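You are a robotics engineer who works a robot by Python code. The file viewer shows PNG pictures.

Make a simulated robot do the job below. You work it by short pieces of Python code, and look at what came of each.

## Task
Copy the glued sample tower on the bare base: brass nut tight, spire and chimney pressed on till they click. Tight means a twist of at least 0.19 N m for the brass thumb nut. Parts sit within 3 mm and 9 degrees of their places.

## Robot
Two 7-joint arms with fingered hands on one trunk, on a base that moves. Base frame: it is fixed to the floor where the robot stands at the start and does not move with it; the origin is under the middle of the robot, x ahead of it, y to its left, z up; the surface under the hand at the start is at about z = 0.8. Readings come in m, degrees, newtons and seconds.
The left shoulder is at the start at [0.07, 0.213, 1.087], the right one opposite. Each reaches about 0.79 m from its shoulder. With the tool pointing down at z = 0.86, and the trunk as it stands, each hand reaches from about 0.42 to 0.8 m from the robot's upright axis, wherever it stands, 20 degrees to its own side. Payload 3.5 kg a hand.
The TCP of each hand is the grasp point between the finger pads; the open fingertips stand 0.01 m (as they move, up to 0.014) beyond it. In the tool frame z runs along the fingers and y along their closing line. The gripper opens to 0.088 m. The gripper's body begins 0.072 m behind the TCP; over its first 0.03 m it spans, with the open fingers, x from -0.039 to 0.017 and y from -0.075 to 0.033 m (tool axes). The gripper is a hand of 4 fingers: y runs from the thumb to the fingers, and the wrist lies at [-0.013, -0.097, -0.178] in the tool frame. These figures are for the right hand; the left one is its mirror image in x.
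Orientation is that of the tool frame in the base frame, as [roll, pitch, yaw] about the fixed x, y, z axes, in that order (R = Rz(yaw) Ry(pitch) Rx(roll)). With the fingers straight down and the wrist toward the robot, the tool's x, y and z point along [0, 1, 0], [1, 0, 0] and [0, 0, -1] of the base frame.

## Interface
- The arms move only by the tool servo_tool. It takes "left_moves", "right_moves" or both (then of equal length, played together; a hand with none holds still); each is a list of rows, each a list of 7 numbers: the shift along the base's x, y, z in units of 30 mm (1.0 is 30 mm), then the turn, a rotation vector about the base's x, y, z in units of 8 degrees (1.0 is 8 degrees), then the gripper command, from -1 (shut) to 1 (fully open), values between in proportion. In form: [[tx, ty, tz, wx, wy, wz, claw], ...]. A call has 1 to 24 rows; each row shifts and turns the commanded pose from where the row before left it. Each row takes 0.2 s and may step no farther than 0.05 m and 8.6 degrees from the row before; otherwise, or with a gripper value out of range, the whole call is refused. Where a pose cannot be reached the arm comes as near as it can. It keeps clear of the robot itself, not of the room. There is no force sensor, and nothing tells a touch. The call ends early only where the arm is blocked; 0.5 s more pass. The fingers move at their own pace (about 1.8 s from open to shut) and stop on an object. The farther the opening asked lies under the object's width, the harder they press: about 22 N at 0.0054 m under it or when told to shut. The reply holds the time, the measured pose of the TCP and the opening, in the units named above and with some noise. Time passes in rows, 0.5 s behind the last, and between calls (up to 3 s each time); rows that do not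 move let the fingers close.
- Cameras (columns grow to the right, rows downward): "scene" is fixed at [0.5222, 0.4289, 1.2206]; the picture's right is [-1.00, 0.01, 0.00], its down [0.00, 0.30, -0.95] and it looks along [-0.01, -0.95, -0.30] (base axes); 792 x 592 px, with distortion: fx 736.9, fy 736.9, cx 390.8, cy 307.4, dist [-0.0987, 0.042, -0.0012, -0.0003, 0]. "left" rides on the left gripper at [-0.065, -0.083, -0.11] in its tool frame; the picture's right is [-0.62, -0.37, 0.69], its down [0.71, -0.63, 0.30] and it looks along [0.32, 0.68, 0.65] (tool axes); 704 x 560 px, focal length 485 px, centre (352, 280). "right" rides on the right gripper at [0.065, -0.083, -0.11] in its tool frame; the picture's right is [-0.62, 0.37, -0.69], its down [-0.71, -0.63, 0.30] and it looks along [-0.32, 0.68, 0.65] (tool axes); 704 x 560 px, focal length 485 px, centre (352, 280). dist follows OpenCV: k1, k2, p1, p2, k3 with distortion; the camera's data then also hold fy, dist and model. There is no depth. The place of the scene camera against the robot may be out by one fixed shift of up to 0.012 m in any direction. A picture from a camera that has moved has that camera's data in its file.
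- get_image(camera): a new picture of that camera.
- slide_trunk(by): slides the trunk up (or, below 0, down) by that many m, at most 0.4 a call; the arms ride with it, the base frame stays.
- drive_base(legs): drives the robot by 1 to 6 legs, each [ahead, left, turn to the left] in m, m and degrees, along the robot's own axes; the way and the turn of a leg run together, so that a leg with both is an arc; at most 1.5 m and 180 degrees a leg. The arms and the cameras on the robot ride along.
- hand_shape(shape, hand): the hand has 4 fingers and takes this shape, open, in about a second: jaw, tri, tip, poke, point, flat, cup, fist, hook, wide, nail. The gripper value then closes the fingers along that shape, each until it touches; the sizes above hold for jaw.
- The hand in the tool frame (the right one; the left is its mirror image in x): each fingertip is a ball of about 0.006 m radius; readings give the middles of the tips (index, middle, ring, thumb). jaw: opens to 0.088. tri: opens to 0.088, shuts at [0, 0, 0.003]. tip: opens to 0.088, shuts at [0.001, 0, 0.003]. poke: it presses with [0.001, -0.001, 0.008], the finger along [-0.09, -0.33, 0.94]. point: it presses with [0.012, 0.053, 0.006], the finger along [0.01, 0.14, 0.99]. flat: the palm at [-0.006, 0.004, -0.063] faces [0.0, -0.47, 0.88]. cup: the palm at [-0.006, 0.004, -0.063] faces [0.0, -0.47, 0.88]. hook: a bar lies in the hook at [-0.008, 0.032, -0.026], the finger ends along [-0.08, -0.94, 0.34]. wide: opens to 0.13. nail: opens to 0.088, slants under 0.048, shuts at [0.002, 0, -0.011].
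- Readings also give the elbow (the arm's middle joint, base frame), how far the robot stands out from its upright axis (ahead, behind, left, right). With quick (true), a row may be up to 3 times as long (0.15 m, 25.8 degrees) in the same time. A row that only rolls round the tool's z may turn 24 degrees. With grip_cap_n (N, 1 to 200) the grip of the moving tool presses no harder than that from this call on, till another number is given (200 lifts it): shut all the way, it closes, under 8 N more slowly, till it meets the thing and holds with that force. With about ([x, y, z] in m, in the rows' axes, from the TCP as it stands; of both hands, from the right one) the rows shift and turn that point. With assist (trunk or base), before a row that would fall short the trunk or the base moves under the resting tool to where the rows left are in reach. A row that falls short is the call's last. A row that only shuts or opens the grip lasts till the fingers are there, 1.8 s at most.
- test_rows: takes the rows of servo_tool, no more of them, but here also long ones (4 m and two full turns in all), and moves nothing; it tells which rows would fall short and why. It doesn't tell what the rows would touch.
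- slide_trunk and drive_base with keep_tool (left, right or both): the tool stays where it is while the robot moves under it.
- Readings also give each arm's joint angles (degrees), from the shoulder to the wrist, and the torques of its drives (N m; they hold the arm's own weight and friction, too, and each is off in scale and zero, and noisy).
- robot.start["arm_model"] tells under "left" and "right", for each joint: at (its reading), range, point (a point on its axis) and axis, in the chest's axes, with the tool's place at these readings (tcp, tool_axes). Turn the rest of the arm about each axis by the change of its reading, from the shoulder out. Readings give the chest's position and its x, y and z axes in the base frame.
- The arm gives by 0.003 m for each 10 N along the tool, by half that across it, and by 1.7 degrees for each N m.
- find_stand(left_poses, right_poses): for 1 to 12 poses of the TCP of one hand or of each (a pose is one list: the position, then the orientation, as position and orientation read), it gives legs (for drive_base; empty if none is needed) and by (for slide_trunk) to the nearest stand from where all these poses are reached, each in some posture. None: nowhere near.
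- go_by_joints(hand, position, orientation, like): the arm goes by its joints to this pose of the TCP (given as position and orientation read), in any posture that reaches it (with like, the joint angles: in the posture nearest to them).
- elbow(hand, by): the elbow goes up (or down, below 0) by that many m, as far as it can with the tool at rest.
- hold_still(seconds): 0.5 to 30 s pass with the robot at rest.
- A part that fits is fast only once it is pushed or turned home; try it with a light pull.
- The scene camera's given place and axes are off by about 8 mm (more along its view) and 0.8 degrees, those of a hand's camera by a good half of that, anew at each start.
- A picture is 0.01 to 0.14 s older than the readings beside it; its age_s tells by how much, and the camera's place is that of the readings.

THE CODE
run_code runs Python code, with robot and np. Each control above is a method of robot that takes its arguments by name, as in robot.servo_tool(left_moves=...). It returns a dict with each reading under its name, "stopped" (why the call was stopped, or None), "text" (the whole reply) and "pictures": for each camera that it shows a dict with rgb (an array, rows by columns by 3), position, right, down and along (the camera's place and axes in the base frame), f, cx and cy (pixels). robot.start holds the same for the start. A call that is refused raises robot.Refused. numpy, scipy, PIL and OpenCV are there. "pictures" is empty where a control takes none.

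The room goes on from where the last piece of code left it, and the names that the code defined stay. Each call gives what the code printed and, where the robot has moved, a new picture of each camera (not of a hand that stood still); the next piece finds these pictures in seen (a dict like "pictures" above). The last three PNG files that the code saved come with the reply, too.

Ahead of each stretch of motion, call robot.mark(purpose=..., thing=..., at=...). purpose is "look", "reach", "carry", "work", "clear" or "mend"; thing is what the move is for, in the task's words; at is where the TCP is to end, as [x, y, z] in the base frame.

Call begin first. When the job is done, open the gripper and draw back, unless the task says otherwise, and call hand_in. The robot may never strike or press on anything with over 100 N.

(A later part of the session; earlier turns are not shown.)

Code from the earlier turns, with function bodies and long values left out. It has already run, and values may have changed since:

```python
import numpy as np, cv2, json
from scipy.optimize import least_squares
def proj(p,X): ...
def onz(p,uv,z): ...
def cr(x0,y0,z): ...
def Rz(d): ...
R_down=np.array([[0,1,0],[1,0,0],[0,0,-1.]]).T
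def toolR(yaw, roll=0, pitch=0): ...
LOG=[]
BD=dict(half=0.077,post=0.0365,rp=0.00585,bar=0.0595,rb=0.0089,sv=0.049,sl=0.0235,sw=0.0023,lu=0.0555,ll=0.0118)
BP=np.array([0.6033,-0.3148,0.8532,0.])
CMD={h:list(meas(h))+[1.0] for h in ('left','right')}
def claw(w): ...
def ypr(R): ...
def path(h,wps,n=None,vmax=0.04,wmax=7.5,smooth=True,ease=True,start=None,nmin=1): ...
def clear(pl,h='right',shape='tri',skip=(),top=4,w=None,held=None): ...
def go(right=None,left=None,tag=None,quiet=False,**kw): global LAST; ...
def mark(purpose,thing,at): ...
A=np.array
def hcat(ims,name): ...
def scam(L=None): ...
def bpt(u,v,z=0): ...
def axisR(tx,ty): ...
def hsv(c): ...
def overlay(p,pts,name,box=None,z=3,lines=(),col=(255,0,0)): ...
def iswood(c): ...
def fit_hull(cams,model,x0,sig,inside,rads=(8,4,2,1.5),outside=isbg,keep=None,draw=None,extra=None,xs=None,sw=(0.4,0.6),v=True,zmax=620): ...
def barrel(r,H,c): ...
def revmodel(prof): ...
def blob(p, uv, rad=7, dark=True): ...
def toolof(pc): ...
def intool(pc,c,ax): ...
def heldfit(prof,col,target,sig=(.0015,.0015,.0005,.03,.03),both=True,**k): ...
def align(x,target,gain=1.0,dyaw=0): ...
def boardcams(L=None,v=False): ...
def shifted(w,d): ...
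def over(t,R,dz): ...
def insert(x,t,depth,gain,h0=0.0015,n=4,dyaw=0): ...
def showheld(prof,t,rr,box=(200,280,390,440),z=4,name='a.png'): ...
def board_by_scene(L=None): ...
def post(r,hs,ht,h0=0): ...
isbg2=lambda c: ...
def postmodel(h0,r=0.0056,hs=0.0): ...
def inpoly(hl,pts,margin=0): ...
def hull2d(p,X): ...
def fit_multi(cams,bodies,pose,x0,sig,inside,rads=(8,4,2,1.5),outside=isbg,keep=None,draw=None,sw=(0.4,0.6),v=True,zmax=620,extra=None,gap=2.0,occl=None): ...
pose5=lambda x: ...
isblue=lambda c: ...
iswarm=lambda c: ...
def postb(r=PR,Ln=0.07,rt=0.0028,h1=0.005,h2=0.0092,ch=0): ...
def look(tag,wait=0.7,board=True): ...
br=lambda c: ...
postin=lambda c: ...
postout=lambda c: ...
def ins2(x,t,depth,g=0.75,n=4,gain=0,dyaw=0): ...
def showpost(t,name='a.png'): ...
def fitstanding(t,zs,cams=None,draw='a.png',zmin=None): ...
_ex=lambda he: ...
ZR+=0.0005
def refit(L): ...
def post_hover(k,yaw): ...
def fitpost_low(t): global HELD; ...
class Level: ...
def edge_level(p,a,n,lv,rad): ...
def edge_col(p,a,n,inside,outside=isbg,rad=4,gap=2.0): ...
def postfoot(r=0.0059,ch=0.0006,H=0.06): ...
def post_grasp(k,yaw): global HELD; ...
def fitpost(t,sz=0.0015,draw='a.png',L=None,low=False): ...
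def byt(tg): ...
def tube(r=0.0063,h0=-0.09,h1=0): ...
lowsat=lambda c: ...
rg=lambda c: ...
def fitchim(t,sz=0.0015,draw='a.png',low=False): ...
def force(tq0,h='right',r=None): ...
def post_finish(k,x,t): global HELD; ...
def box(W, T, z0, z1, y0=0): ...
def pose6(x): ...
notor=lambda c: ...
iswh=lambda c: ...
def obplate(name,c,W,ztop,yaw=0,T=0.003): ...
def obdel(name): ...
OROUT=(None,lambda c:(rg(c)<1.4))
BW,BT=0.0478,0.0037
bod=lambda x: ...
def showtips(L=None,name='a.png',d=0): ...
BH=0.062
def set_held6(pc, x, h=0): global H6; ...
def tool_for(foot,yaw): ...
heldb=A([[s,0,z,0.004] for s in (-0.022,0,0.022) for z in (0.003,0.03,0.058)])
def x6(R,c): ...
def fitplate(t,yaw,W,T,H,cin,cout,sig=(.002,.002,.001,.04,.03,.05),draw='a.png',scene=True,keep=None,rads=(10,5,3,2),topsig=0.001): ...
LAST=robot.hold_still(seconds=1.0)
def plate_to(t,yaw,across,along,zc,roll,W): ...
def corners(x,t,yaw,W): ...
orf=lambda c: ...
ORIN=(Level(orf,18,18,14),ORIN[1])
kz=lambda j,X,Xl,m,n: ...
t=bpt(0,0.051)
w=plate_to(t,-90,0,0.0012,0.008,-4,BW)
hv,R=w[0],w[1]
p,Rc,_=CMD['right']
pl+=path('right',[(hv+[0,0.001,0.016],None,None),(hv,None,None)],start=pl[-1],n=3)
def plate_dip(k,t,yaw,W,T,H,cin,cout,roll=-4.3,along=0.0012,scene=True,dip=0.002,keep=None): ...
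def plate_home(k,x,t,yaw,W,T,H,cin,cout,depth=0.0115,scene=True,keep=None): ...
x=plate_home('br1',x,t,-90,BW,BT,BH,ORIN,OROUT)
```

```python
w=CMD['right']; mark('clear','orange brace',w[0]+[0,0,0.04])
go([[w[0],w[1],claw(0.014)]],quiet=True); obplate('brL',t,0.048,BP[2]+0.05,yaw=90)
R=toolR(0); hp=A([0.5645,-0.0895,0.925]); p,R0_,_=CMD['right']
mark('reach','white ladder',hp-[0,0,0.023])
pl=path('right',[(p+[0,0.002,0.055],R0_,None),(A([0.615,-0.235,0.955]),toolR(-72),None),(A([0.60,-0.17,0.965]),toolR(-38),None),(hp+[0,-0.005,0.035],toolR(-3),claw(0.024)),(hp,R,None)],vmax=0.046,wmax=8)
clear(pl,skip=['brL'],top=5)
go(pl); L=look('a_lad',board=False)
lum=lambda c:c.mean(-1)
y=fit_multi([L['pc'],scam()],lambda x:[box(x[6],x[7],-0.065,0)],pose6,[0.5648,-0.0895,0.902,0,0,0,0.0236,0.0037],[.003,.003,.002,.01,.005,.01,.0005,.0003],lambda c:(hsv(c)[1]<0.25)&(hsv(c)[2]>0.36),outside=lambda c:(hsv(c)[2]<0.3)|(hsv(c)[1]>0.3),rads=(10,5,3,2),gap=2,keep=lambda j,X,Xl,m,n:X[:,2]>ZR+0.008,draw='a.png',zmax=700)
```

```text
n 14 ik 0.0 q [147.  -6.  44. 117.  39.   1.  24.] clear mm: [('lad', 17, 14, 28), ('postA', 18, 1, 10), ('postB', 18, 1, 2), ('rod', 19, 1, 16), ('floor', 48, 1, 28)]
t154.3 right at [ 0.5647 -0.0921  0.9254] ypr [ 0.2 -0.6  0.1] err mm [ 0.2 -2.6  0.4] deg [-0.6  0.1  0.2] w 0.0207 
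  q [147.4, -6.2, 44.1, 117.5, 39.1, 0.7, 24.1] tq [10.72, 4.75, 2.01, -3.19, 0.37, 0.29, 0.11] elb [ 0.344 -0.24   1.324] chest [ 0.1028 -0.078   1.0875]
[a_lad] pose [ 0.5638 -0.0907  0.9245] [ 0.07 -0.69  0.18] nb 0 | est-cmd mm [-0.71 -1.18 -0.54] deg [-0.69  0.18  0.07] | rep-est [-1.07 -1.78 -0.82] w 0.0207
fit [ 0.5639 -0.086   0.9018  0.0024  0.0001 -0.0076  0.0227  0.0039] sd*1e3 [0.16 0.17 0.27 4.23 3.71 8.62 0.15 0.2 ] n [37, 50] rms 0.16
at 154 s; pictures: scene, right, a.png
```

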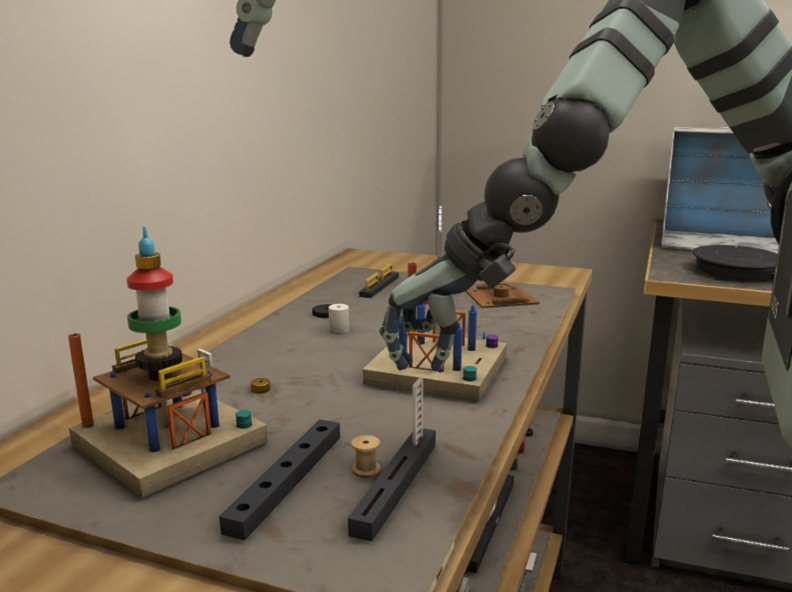

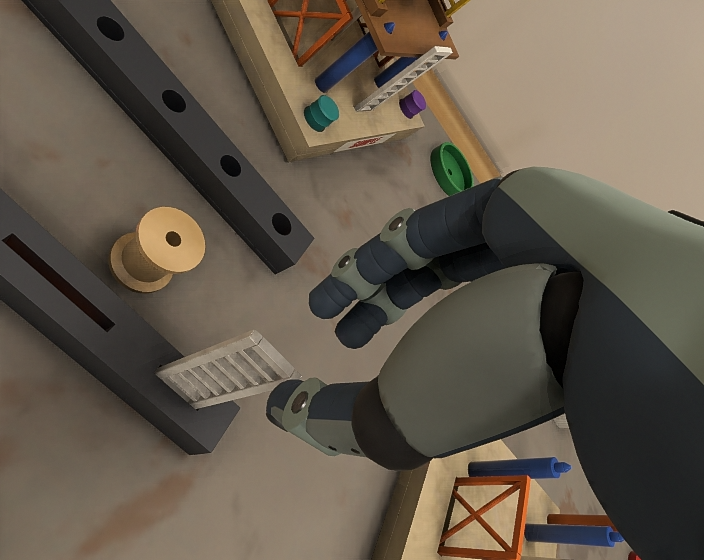

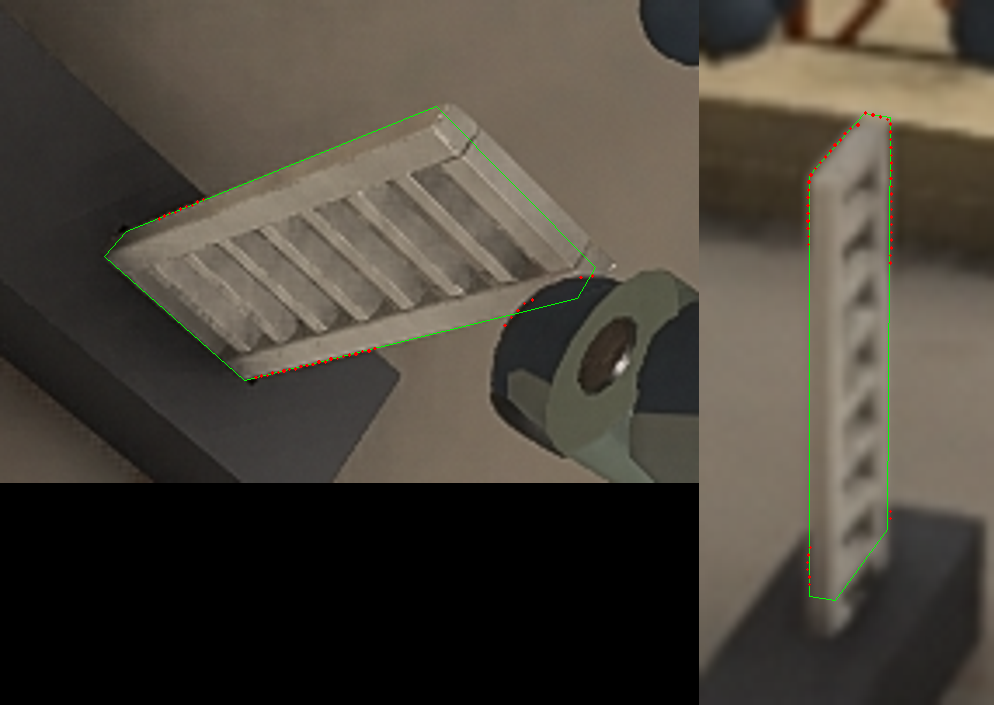

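```python
def enh(p,name,box,z,lo=None,hi=None,pts=(),lines=()):
    im=p['rgb'].astype(float); c=im[box[1]:box[3],box[0]:box[2]]; lo=np.percentile(c,1) if lo is None else lo; hi=np.percentile(c,99.7) if hi is None else hi
    return overlay(dict(rgb=np.clip((im-lo)/(hi-lo)*255,0,255).astype(np.uint8)),np.reshape(pts,(-1,2)),name,box,z,lines=lines)
enh(L['pc'],'a.png',(145,315,315,420),8)
```

```text
at 154 s; pictures: a.png
```

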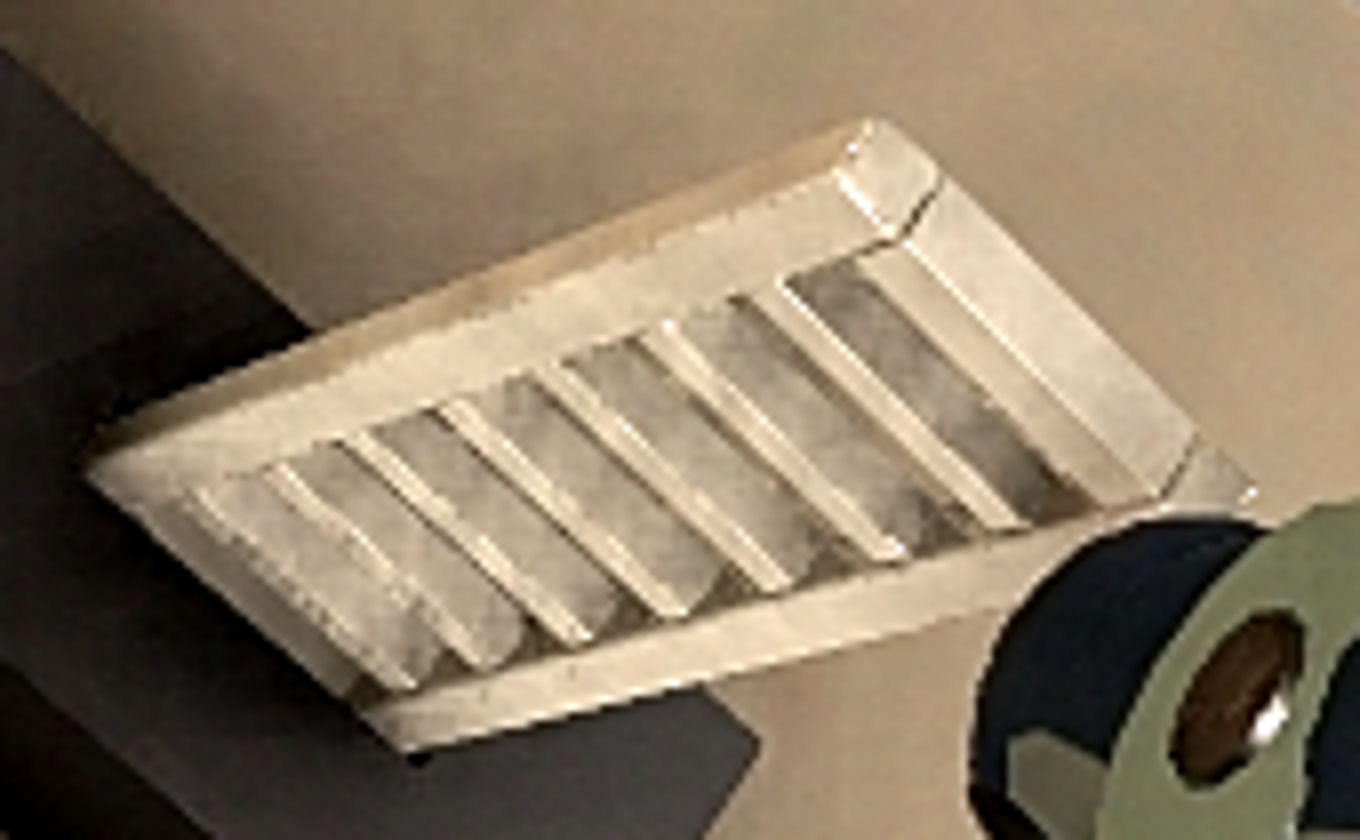

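```python
c8=cr(145,315,8); pc=L['pc']
def f(y):
    u,v,zt_,W,T,zr=y; P=A([[u+T/2,v+W/2,zt_],[u-T/2,v+W/2,zt_],[u+T/2,v-W/2,zt_],[u-T/2,v+W/2,zr],[u-T/2,v-W/2,zr]])
    return np.r_[(proj(pc,P)-A([c8(876,116),c8(836,170),c8(1257,490),c8(84,468),c8(403,753)])).ravel()/0.4,(zr-ZR)/0.0007,(T-0.0037)/0.0003,(W-0.0236)/0.0004,(zt_-zr-0.0718)/0.001]
res=least_squares(f,[0.564,-0.088,0.902,0.0236,0.0037,ZR],x_scale=1e-3); y=res.x; print(y,res.fun.round(1))
LW,LT,LH=0.0236,0.0037,0.088
top=y[:3]; R=toolR(0); gp=top-R@A([0,0.0,0.001])
assert abs(top[2]-0.902)<0.002
go(path('right',[(gp,R,claw(0.014))],n=3)+[[gp,R,-1]]*2,quiet=True,grip_cap_n=10); print(LAST['right_fingertips'])
t=bpt(-0.058,0); mark('carry','white ladder',t+[0,0,0.077]); obdel('lad'); p,Rc,_=CMD['right']
go(path('right',[(p+[0,0,0.03],None,None)],n=4,ease=False),quiet=True); L=look('l_lad',board=False)
tp,tR=toolof(L['pc']); B=box(LW,LT,-LH,0)+tp-[0,0,0.001]; h=hull2d(L['pc'],B); enh(L['pc'],'a.png',(160,290,380,440),5,lines=[np.vstack([h,h[:1]])])
```

```text
[ 0.5663 -0.0878  0.9009  0.0237  0.0034  0.8302] [ 1.1 -0.6  0.2  1.1 -0.8  0.3 -1.5 -0.5  0.9 -0.5 -0.3 -1.   0.2 -1.1]
[[0.0069, 0.0058, 0.0023], [-0.0079, 0.006, 0.0036], [-0.0206, -0.0059, -0.0503], [-0.0002, -0.006, 0.002]]
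[l_lad] pose [ 0.5657 -0.0877  0.9318] [-0.   -0.54  0.12] nb 0 | est-cmd mm [-0.55  0.08 -0.16] deg [-0.54  0.12 -0.  ] | rep-est [-0.82  0.12 -0.24] w 0.0021
at 158 s; pictures: scene, right, a.png
```

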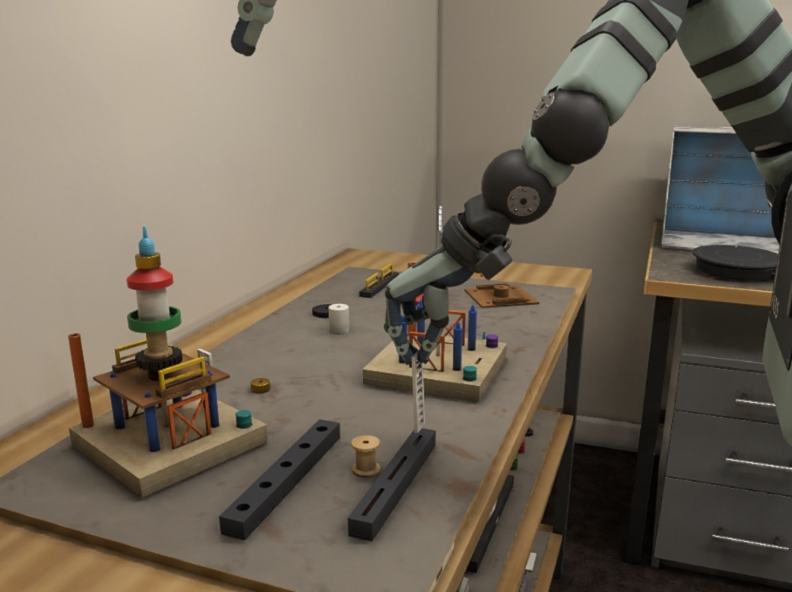

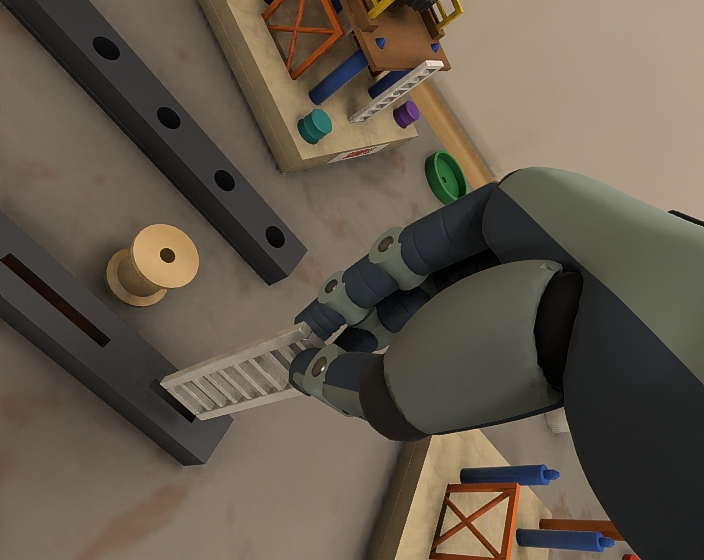

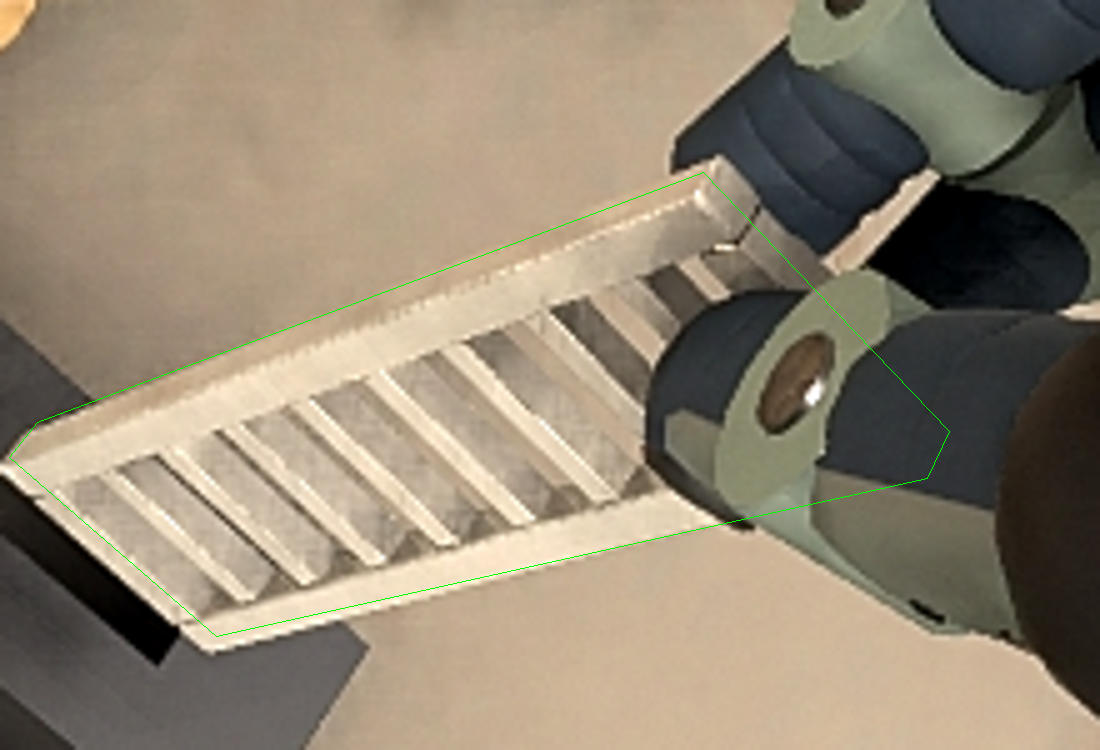

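```python
H6=(A([-0.0003,-0.0015,0.0882]),R_down.T@axisR(0.025,0.005))
w=plate_to(t,0,0,0.001,0.008,-3,LW); hv,R=w[0],w[1]; p,Rc,_=CMD['right']; print(hv,ypr(R))
heldl=A([[s,0,z,0.003] for s in (-0.01,0.01) for z in (0.003,0.03,0.058,0.085)])
pl=path('right',[(p+[-0.005,-0.005,0.03],None,None),(A([0.535,-0.2,0.968]),None,None),(A([0.535,-0.30,0.968]),R,None),(hv+[-0.005,0,0.028],R,None)],vmax=0.04)
pl+=path('right',[(hv+[0,0,0.014],None,None),(hv,None,None)],start=pl[-1],n=3)
clear(pl,w=0.004,held=heldl,top=6)
go(pl); L=look('h_lad')
LIN=(Level(br,0.08,0.70,0.69),lambda c:br(c)>0.8); LOUT=(None,lambda c:br(c)<0.74)
x=fitplate(t,0,LW,LT,LH,LIN,LOUT,sig=(.004,.004,.001,.06,.06,.08),rads=(14,8,4,2)); o=corners(x,t,0,LW)
```

```text
[ 0.5563 -0.3263  0.9308] [ 0.    3.29 -1.43]
n 11 ik 0.1 q [159.  41.  15. 132.  31.  11. -20.] clear mm: [('floor', 8, 11, 60), ('rod', 24, 11, 38), ('postA', 24, 11, 64), ('postD', 24, 11, 58), ('teal', 32, 7, 64), ('spool', 38, 1, 64)]
t161.5 right at [ 0.5577 -0.3283  0.9315] ypr [-0.1  2.8 -1. ] err mm [ 1.4 -2.1  0.7] deg [-0.49  0.43 -0.08] w 0.0019 
  q [159.1, 40.7, 16.7, 131.8, 33.3, 10.4, -18.8] tq [9.14, -5.92, 4.48, -2.38, -0.29, 0.27, 0.09] elb [ 0.277 -0.479  1.287] chest [ 0.1015 -0.0797  1.0868]
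[h_lad] pose [ 0.5565 -0.3275  0.9302] [-0.2   2.81 -1.04] nb 167 | est-cmd mm [ 0.24 -1.23 -0.59] deg [-0.47  0.4  -0.18] | rep-est [0.27 0.13 0.35] w 0.0019
fit [ 0.5563 -0.3214  0.8418  0.0207 -0.0767  0.0015] sd*1e3 [0.13 0.08 0.31 1.78 1.21 3.6 ] n [141, 24] rms 0.26
foot-target mm (across,along,z) [-0.67  1.12  7.7 ] tilt (across,along) [ 1.19 -4.39] yaw err 0.09
in tool foot [ 0.0018 -0.0018  0.0886] rot [1.57 2.23 0.24]
corner- mm [-0.66  1.16  6.8 ] corner+ mm [-0.68  1.09  8.6 ]
at 162 s; pictures: scene, right, a.png
```

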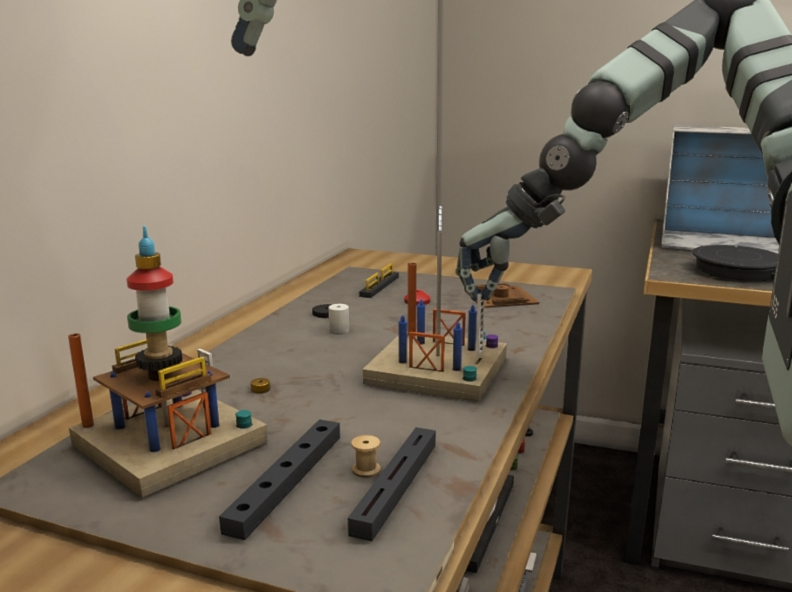

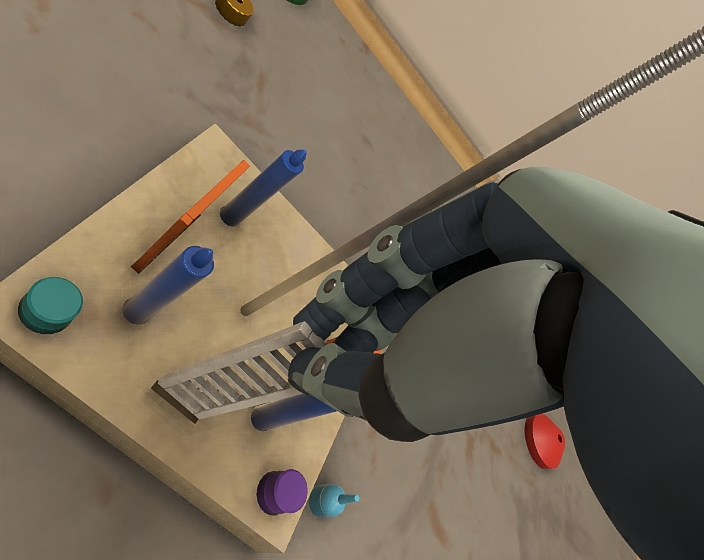

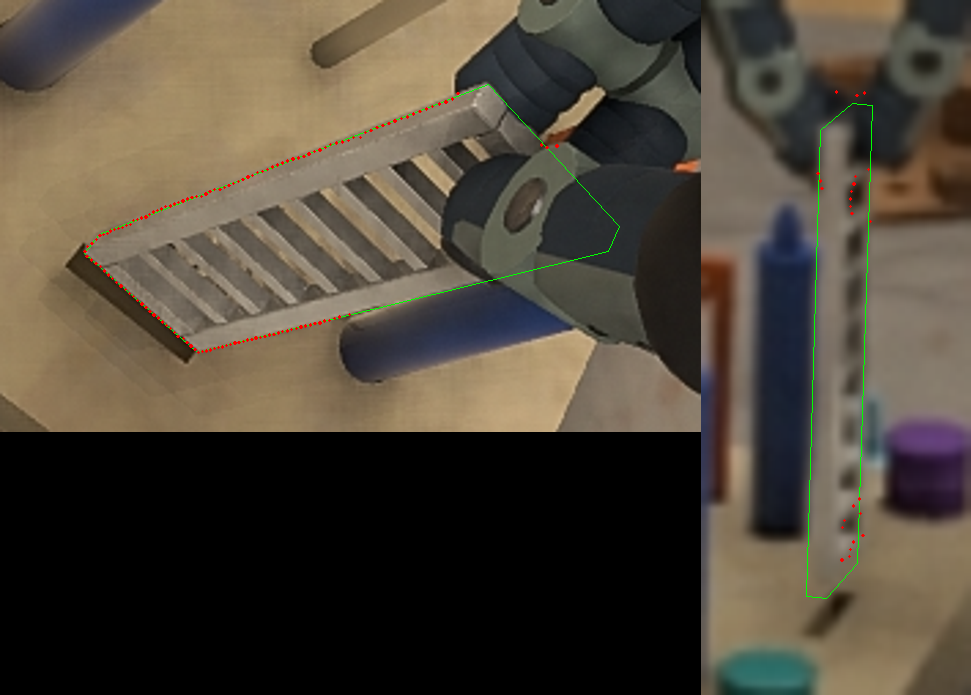

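```python
def scene_avg(n=6):
    ps=scam(); ims=[ps['rgb'].astype(float)]+[robot.get_image(camera='scene')['pictures']['scene']['rgb'].astype(float) for _ in range(n-1)]
    q=dict(ps); q['rgb']=np.mean(ims,0); return q
ps=scene_avg(); Rb,c=pose6(x); h=hull2d(ps,box(LW,LT,0,LH)@Rb.T+c); sl=proj(ps,box(2*BD['ll'],2*BD['sw'],0,0)[[0,2,6,4,0]]+t)
im=ps['rgb']; f_=np.clip((br(im)-0.6)/0.35,0,1)*255; bx=(466,325,496,370)
a=overlay(dict(rgb=np.dstack([f_]*3).astype(np.uint8)),np.zeros((0,2)),None,bx,16,lines=[np.vstack([h,h[:1]]),sl])
b=enh(ps,None,bx,16,lines=[np.vstack([h,h[:1]]),sl]); c_=enh(ps,None,bx,16); hcat([a,b,c_],'a.png')
```

```text
at 162 s; pictures: a.png
```

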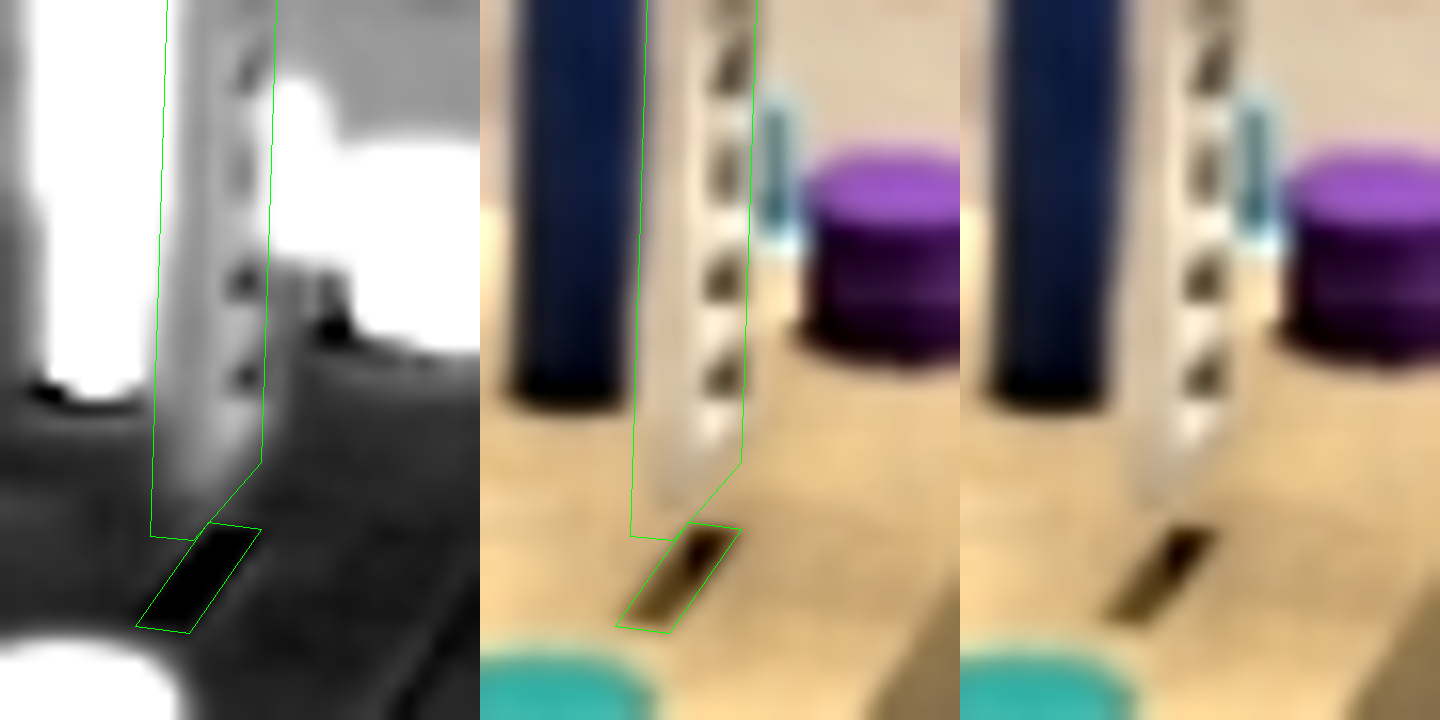

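```python
LIN=(Level(br,0.08,0.70,0.69),Level(br,0.06,0.70,0.69))
pc=L['pc']; tp,tR=toolof(pc); ps2=dict(ps); 
kl=lambda j,X,Xl,m,n:(Xl[:,2]<0.075) if j==0 else (Xl[:,2]<0.016)
def ex(y):
    Rb,c=pose6(y); top=tR.T@(c+Rb[:,2]*y[6]-tp); return (top-[-0.0005,0.001,0.0005])/[0.001,0.0007,0.001]
y=fit_multi([pc,ps2],lambda x:[box(x[7],x[8],0,x[6])],pose6,np.r_[x,0.0865,0.0236,0.0037],[.003,.003,.003,.05,.05,.05,.0015,.0003,.0002],LIN,outside=LOUT,gap=2,rads=(4,3,2),keep=kl,extra=ex,draw='a.png',zmax=700,sw=(0.4,0.4))
print((y[:3]-t)*1000,np.degrees(y[3:6]),ex(y))
```

```text
fit [ 0.555  -0.3207  0.8448  0.03   -0.0822  0.0059  0.0856  0.0234  0.0036] sd*1e3 [0.14 0.09 0.32 6.23 3.77 4.81 0.86 0.11 0.13] n [132, 20] rms 0.25
Traceback (most recent call last):
  File "code102", line 7, in <module>
    y=fit_multi([pc,ps2],lambda x:[box(x[7],x[8],0,x[6])],pose6,np.r_[x,0.0865,0.0236,0.0037],[.003,.003,.003,.05,.05,.05,.0015,.0003,.0002],LIN,outside=LOUT,gap=2,rads=(4,3,2),keep=kl,extra=ex,draw='a.png',zmax=700,sw=(0.4,0.4))
  File "code46", line 37, in fit_multi
    ims.append(overlay(p,m,None,box,z,lines=[np.vstack([h,h[:1]]) for h in hs]))
               ~~~~~~~^^^^^^^^^^^^^^^^^^^^^^^^^^^^^^^^^^^^^^^^^^^^^^^^^^^^^^^^^
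  File "code30", line 3, in overlay
    im=Image.fromarray(p['rgb']); box=(0,0,im.width,im.height) if box is None else box; box=tuple(int(b) for b in box)
TypeError: Cannot handle this data type: (1, 1, 3), <f8
at 162 s; pictures: none, as the robot has not moved
```

```python
LW,LT,LH=0.0235,0.0036,0.086
ps2['rgb']=np.clip(ps['rgb'],0,255).astype(np.uint8)
y=fit_multi([pc,ps2],[box(LW,LT,0,LH)],pose6,x,[.003,.003,.003,.05,.05,.05],LIN,outside=LOUT,gap=2,rads=(4,3,2),keep=kl,extra=lambda y:ex(np.r_[y,LH]),sw=(0.4,0.4))
print((y[:3]-t)*1000,np.degrees(y[3:6])); set_held6(pc,y)
x=plate_dip('lad',t,0,LW,LT,LH,LIN,LOUT,roll=-4.5,along=0.0007,scene=False,dip=0.0012,keep=kl)
```

```text
fit [ 0.5551 -0.3207  0.8447  0.0341 -0.0851  0.0077] sd*1e3 [0.12 0.08 0.29 5.39 3.19 3.2 ] n [132, 19] rms 0.22
[-1.9203  1.8038 10.5701] [ 1.9523 -4.8741  0.4413]
in tool foot [ 0.0026 -0.003   0.0857] rot [2.06 2.99 0.57]
[i_lad] pose [ 0.5559 -0.3275  0.9228] [-0.07  2.58 -3.22] nb 169 | est-cmd mm [0.35 0.52 0.36] deg [ 0.11 -0.27  0.55] | rep-est [ 0.79 -1.06  0.19] w 0.0019
fit [ 0.5583 -0.3211  0.836  -0.0081 -0.0805  0.0111] sd*1e3 [0.31 0.15 0.67 6.65 4.1  4.54] n [138] rms 0.28
foot-target mm (across,along,z) [1.32 1.46 1.86] tilt (across,along) [-0.46 -4.61] yaw err 0.64
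in tool foot [ 0.0026 -0.0025  0.087 ] rot [2.04 2.75 0.66]
corner- mm [1.45 1.5  0.92] corner+ mm [1.18 1.42 2.81]
not centred
at 162 s; pictures: scene, right, b.png
```

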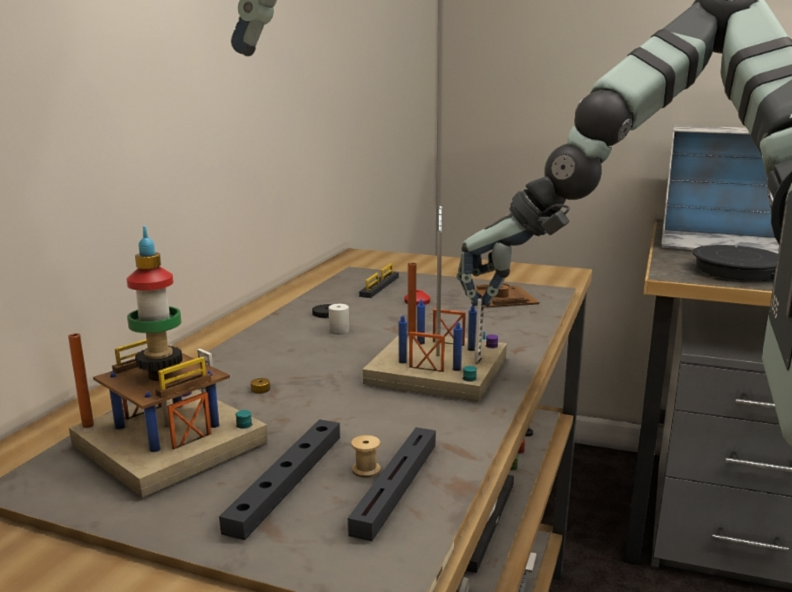

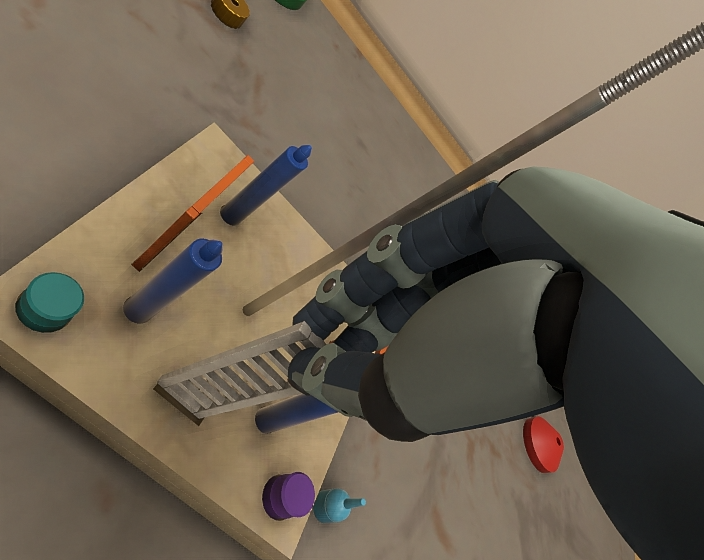

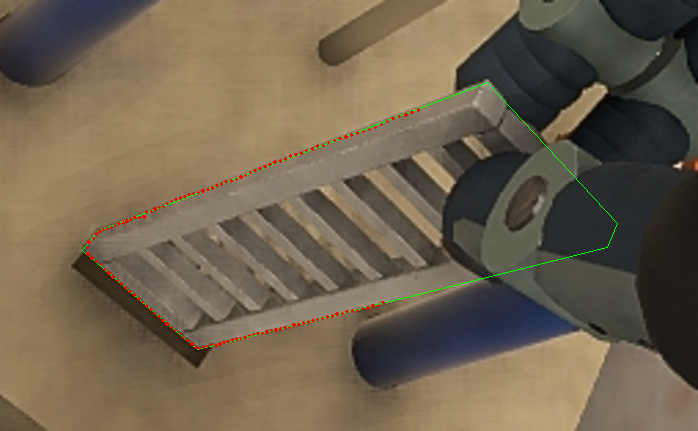

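```python
L=LOG[-1]; pc=L['pc']; tp,tR=toolof(pc); ps=scene_avg(); ps2=dict(ps); ps2['rgb']=np.clip(ps['rgb'],0,255).astype(np.uint8)
kl2=lambda j,X,Xl,m,n:(Xl[:,2]<0.075) if j==0 else (Xl[:,2]<0.022)&(Xl[:,2]>0.004)
y=fit_multi([pc,ps2],[box(LW,LT,0,LH)],pose6,x,[.003,.003,.003,.05,.05,.05],LIN,outside=LOUT,gap=2,rads=(4,3,2),keep=kl2,extra=lambda y:np.r_[ex(np.r_[y,LH]),((tR.T@(y[:3]-tp))[2]-0.086)/0.0004],sw=(0.4,0.4))
set_held6(pc,y); o=corners(y,t,0,LW)
Rb,c=pose6(y); h=hull2d(ps,box(LW,LT,0,LH)@Rb.T+c); im=ps['rgb']; f_=np.clip((br(im)-0.6)/0.35,0,1)*255
a=overlay(dict(rgb=np.dstack([f_]*3).astype(np.uint8)),np.zeros((0,2)),None,bx,16,lines=[np.vstack([h,h[:1]]),sl])
b=enh(ps,None,bx,16,lines=[np.vstack([h,h[:1]]),sl]); c_=enh(ps,None,bx,16); hcat([a,b,c_],'a.png')
```

```text
fit [ 0.5576 -0.3207  0.8374 -0.0021 -0.0844  0.0203] sd*1e3 [0.15 0.08 0.32 5.1  3.13 3.38] n [139, 13] rms 0.3
in tool foot [ 0.003  -0.0031  0.0855] rot [2.28 3.08 1.17]
corner- mm [0.87 1.84 2.32] corner+ mm [0.39 1.75 4.29]
at 162 s; pictures: a.png
```

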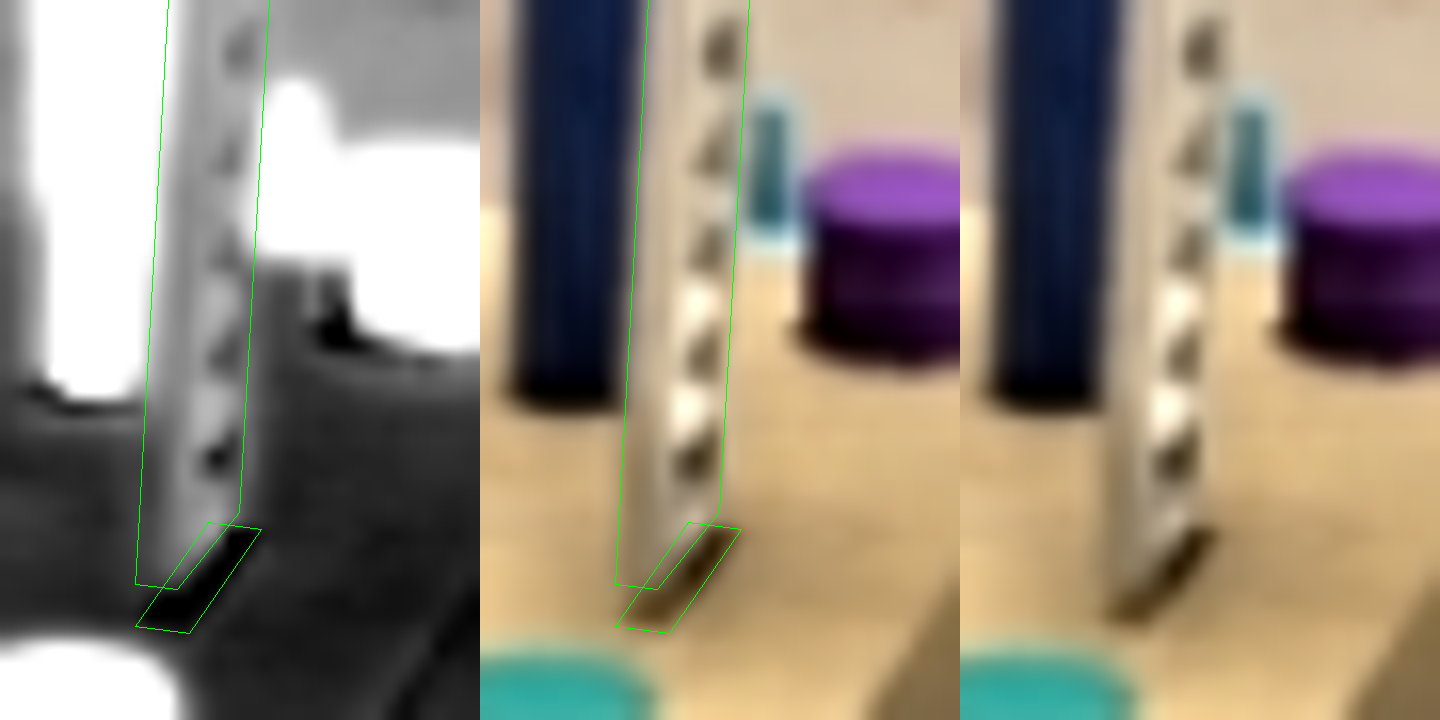

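```python
import time, inspect
mark('carry','ladder',[t[0],t[1],t[2]+0.074])
w=shifted(CMD['right'],[-0.0007,-0.0006,0])
go([shifted(w,[0,0,-0.0008]),shifted(w,[0,0,-0.0040])],quiet=True); L=look('j_lad')
kk=lambda j,X,Xl,m,n:(X[:,2]>t[2]+0.003)&kl(j,X,Xl,m,n)
x=fitplate(t,0,LW,LT,LH,LIN,LOUT,keep=kk,scene=False); corners(x,t,0,LW)
pc=L['pc']; c=proj(pc,A([t]))[0]
overlay(pc,None,'b.png',np.r_[c-70,c+70],6) if False else None
from PIL import Image
im=Image.fromarray(pc['rgb']).crop((int(c[0]-70),int(c[1]-70),int(c[0]+70),int(c[1]+70))).resize((840,840),Image.BICUBIC); im.save('b.png')
```

```text
[j_lad] pose [ 0.5546 -0.3281  0.9191] [-0.08  2.53 -3.16] nb 163 | est-cmd mm [-0.52 -0.01  0.33] deg [-0.05  0.06 -0.  ] | rep-est [ 0.8  -1.24 -0.11] w 0.0019
fit [ 0.5571 -0.3219  0.8338 -0.0129 -0.0755  0.0179] sd*1e3 [ 0.95  0.63  1.   10.06  6.03 17.9 ] n [95] rms 0.2
foot-target mm (across,along,z) [ 0.13  0.57 -0.37] tilt (across,along) [-0.74 -4.33] yaw err 1.02
in tool foot [ 0.0024 -0.0023  0.0856] rot [1.81 2.41 1.07]
corner- mm [ 0.35  0.6  -1.25] corner+ mm [-0.08  0.53  0.51]
at 163 s; pictures: scene, right, a.png, b.png
```

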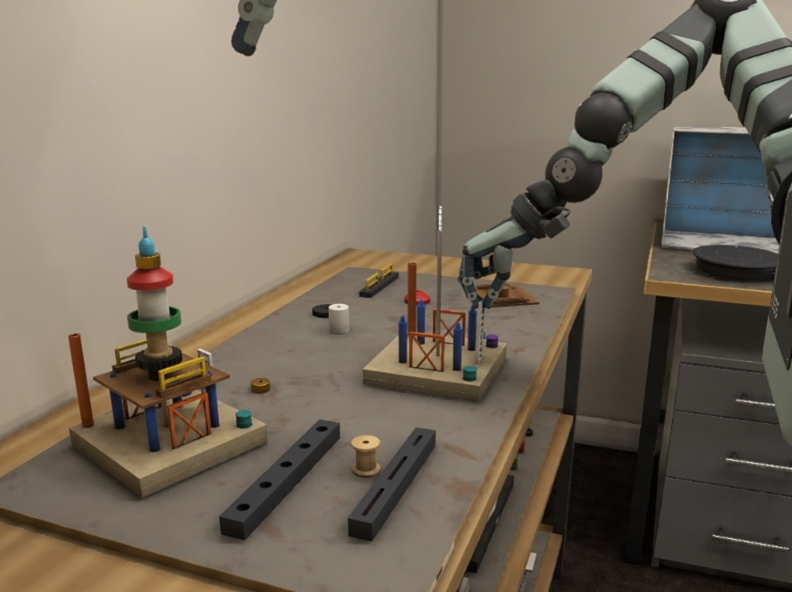

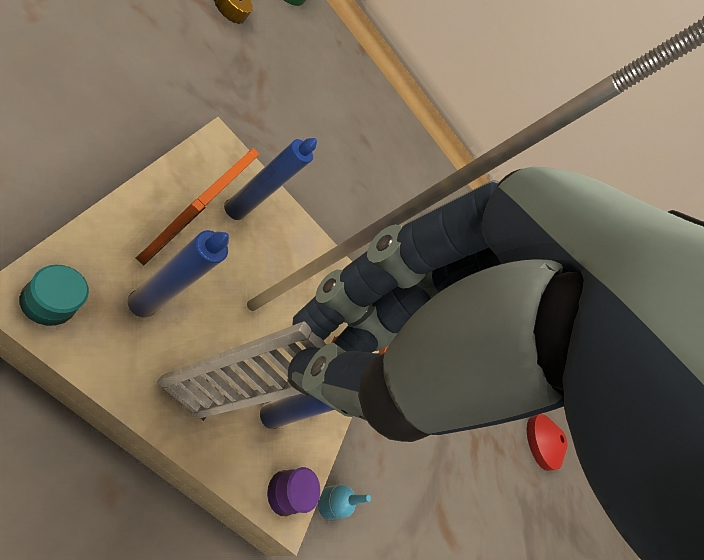

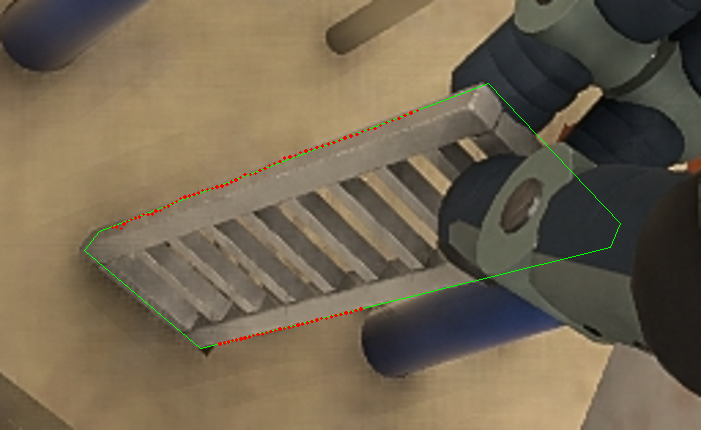

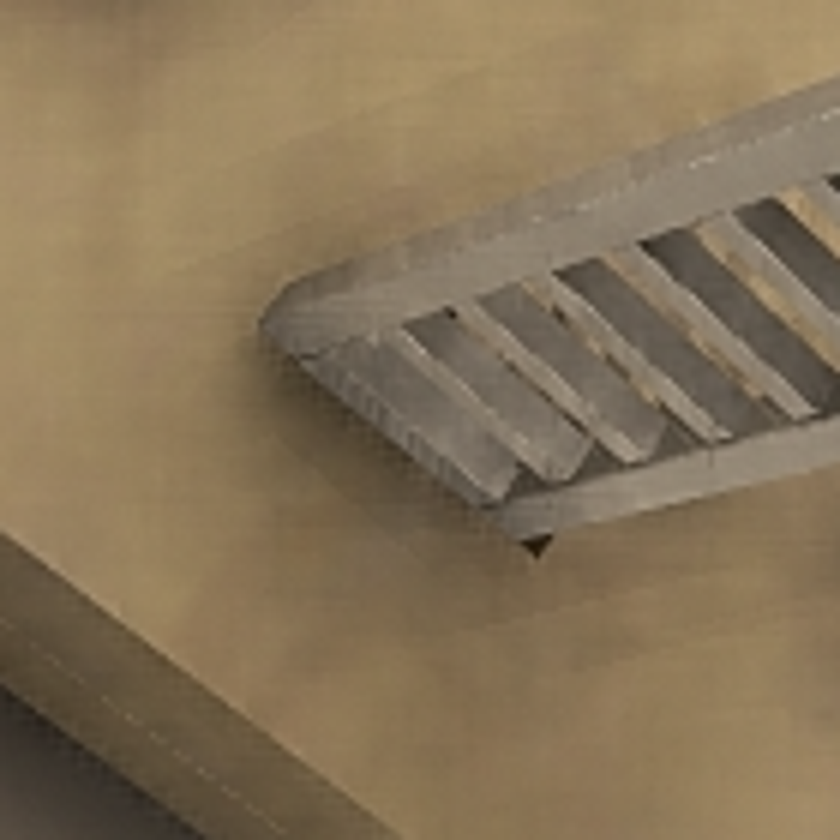

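```python
def rect(t,W,T,yaw=0):
    return A([t+Rz(yaw)@A([a*T/2,b*W/2,0]) for a,b in ((1,1),(1,-1),(-1,-1),(-1,1),(1,1))])
Rb,c0=pose6(x)
ft=(box(LW,LT,0,0.0)@Rb.T+c0)
im=overlay(pc,None,None,np.r_[c-45,c+45],9,lines=[proj(pc,rect(t,LW+0.001,LT+0.001))])
hcat([im],'a.png')
print(onz(pc,[c[0]-70+540/6,c[1]-70+560/6],t[2])-t, onz(pc,[c[0]-70+553/6,c[1]-70+533/6],t[2])-t, onz(pc,[c[0]-70+523/6,c[1]-70+542/6],t[2])-t,onz(pc,[c[0]-70+257/6,c[1]-70+325/6],t[2])-t)
```

```text
Traceback (most recent call last):
  File "code108", line 5, in <module>
    im=overlay(pc,None,None,np.r_[c-45,c+45],9,lines=[proj(pc,rect(t,LW+0.001,LT+0.001))])
  File "code30", line 6, in overlay
    for uv in np.reshape(pts,(-1,2)):
              ~~~~~~~~~~^^^^^^^^^^^^
ValueError: cannot reshape array of size 1 into shape (2)
at 163 s; pictures: none, as the robot has not moved
```

```python
im=overlay(pc,[],None,np.r_[c-45,c+45],9,lines=[proj(pc,rect(t,LW+0.001,LT+0.001))])
hcat([im],'a.png')
```

```text
at 163 s; pictures: a.png
```

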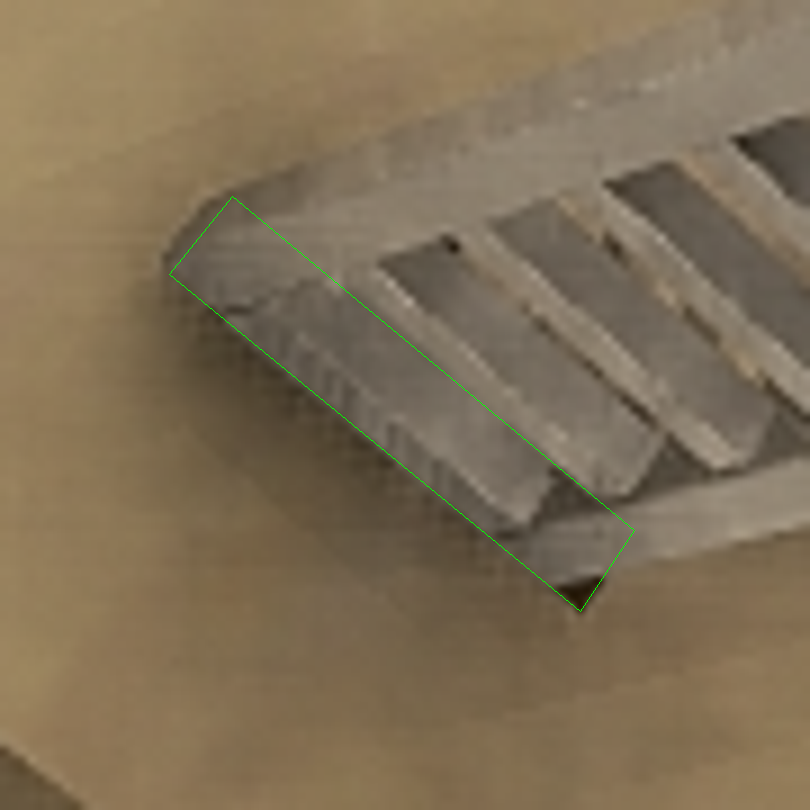

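```python
x2=x.copy(); x2[1]+=0.0004
x=plate_home('lad',x2,t,0,LW,LT,LH,LIN,LOUT,scene=False,keep=kl)
```

```text
corner- mm [ 0.35  1.   -1.25] corner+ mm [-0.08  0.93  0.51]
[d_lad] pose [ 0.5552 -0.3223  0.9081] [-1.31 -1.44 -2.45] nb 0 | est-cmd mm [-0.43  0.01 -0.13] deg [ 0.35 -0.04 -0.2 ] | rep-est [-0.65  0.01 -0.19] w 0.0019
fit [ 0.557  -0.3228  0.8225 -0.0071  0.0013  0.0095] sd*1e3 [ 1.    0.69  1.   11.28  7.24 17.39] n [74] rms 0.31
foot-target mm (across,along,z) [ -0.01  -0.33 -11.62] tilt (across,along) [-0.41  0.08] yaw err 0.55
in tool foot [ 0.0017 -0.0019  0.0856] rot [1.4  2.02 1.82]
corner- mm [  0.1   -0.33 -11.61] corner+ mm [ -0.12  -0.33 -11.64]
at 165 s; pictures: scene, right, a.png
```

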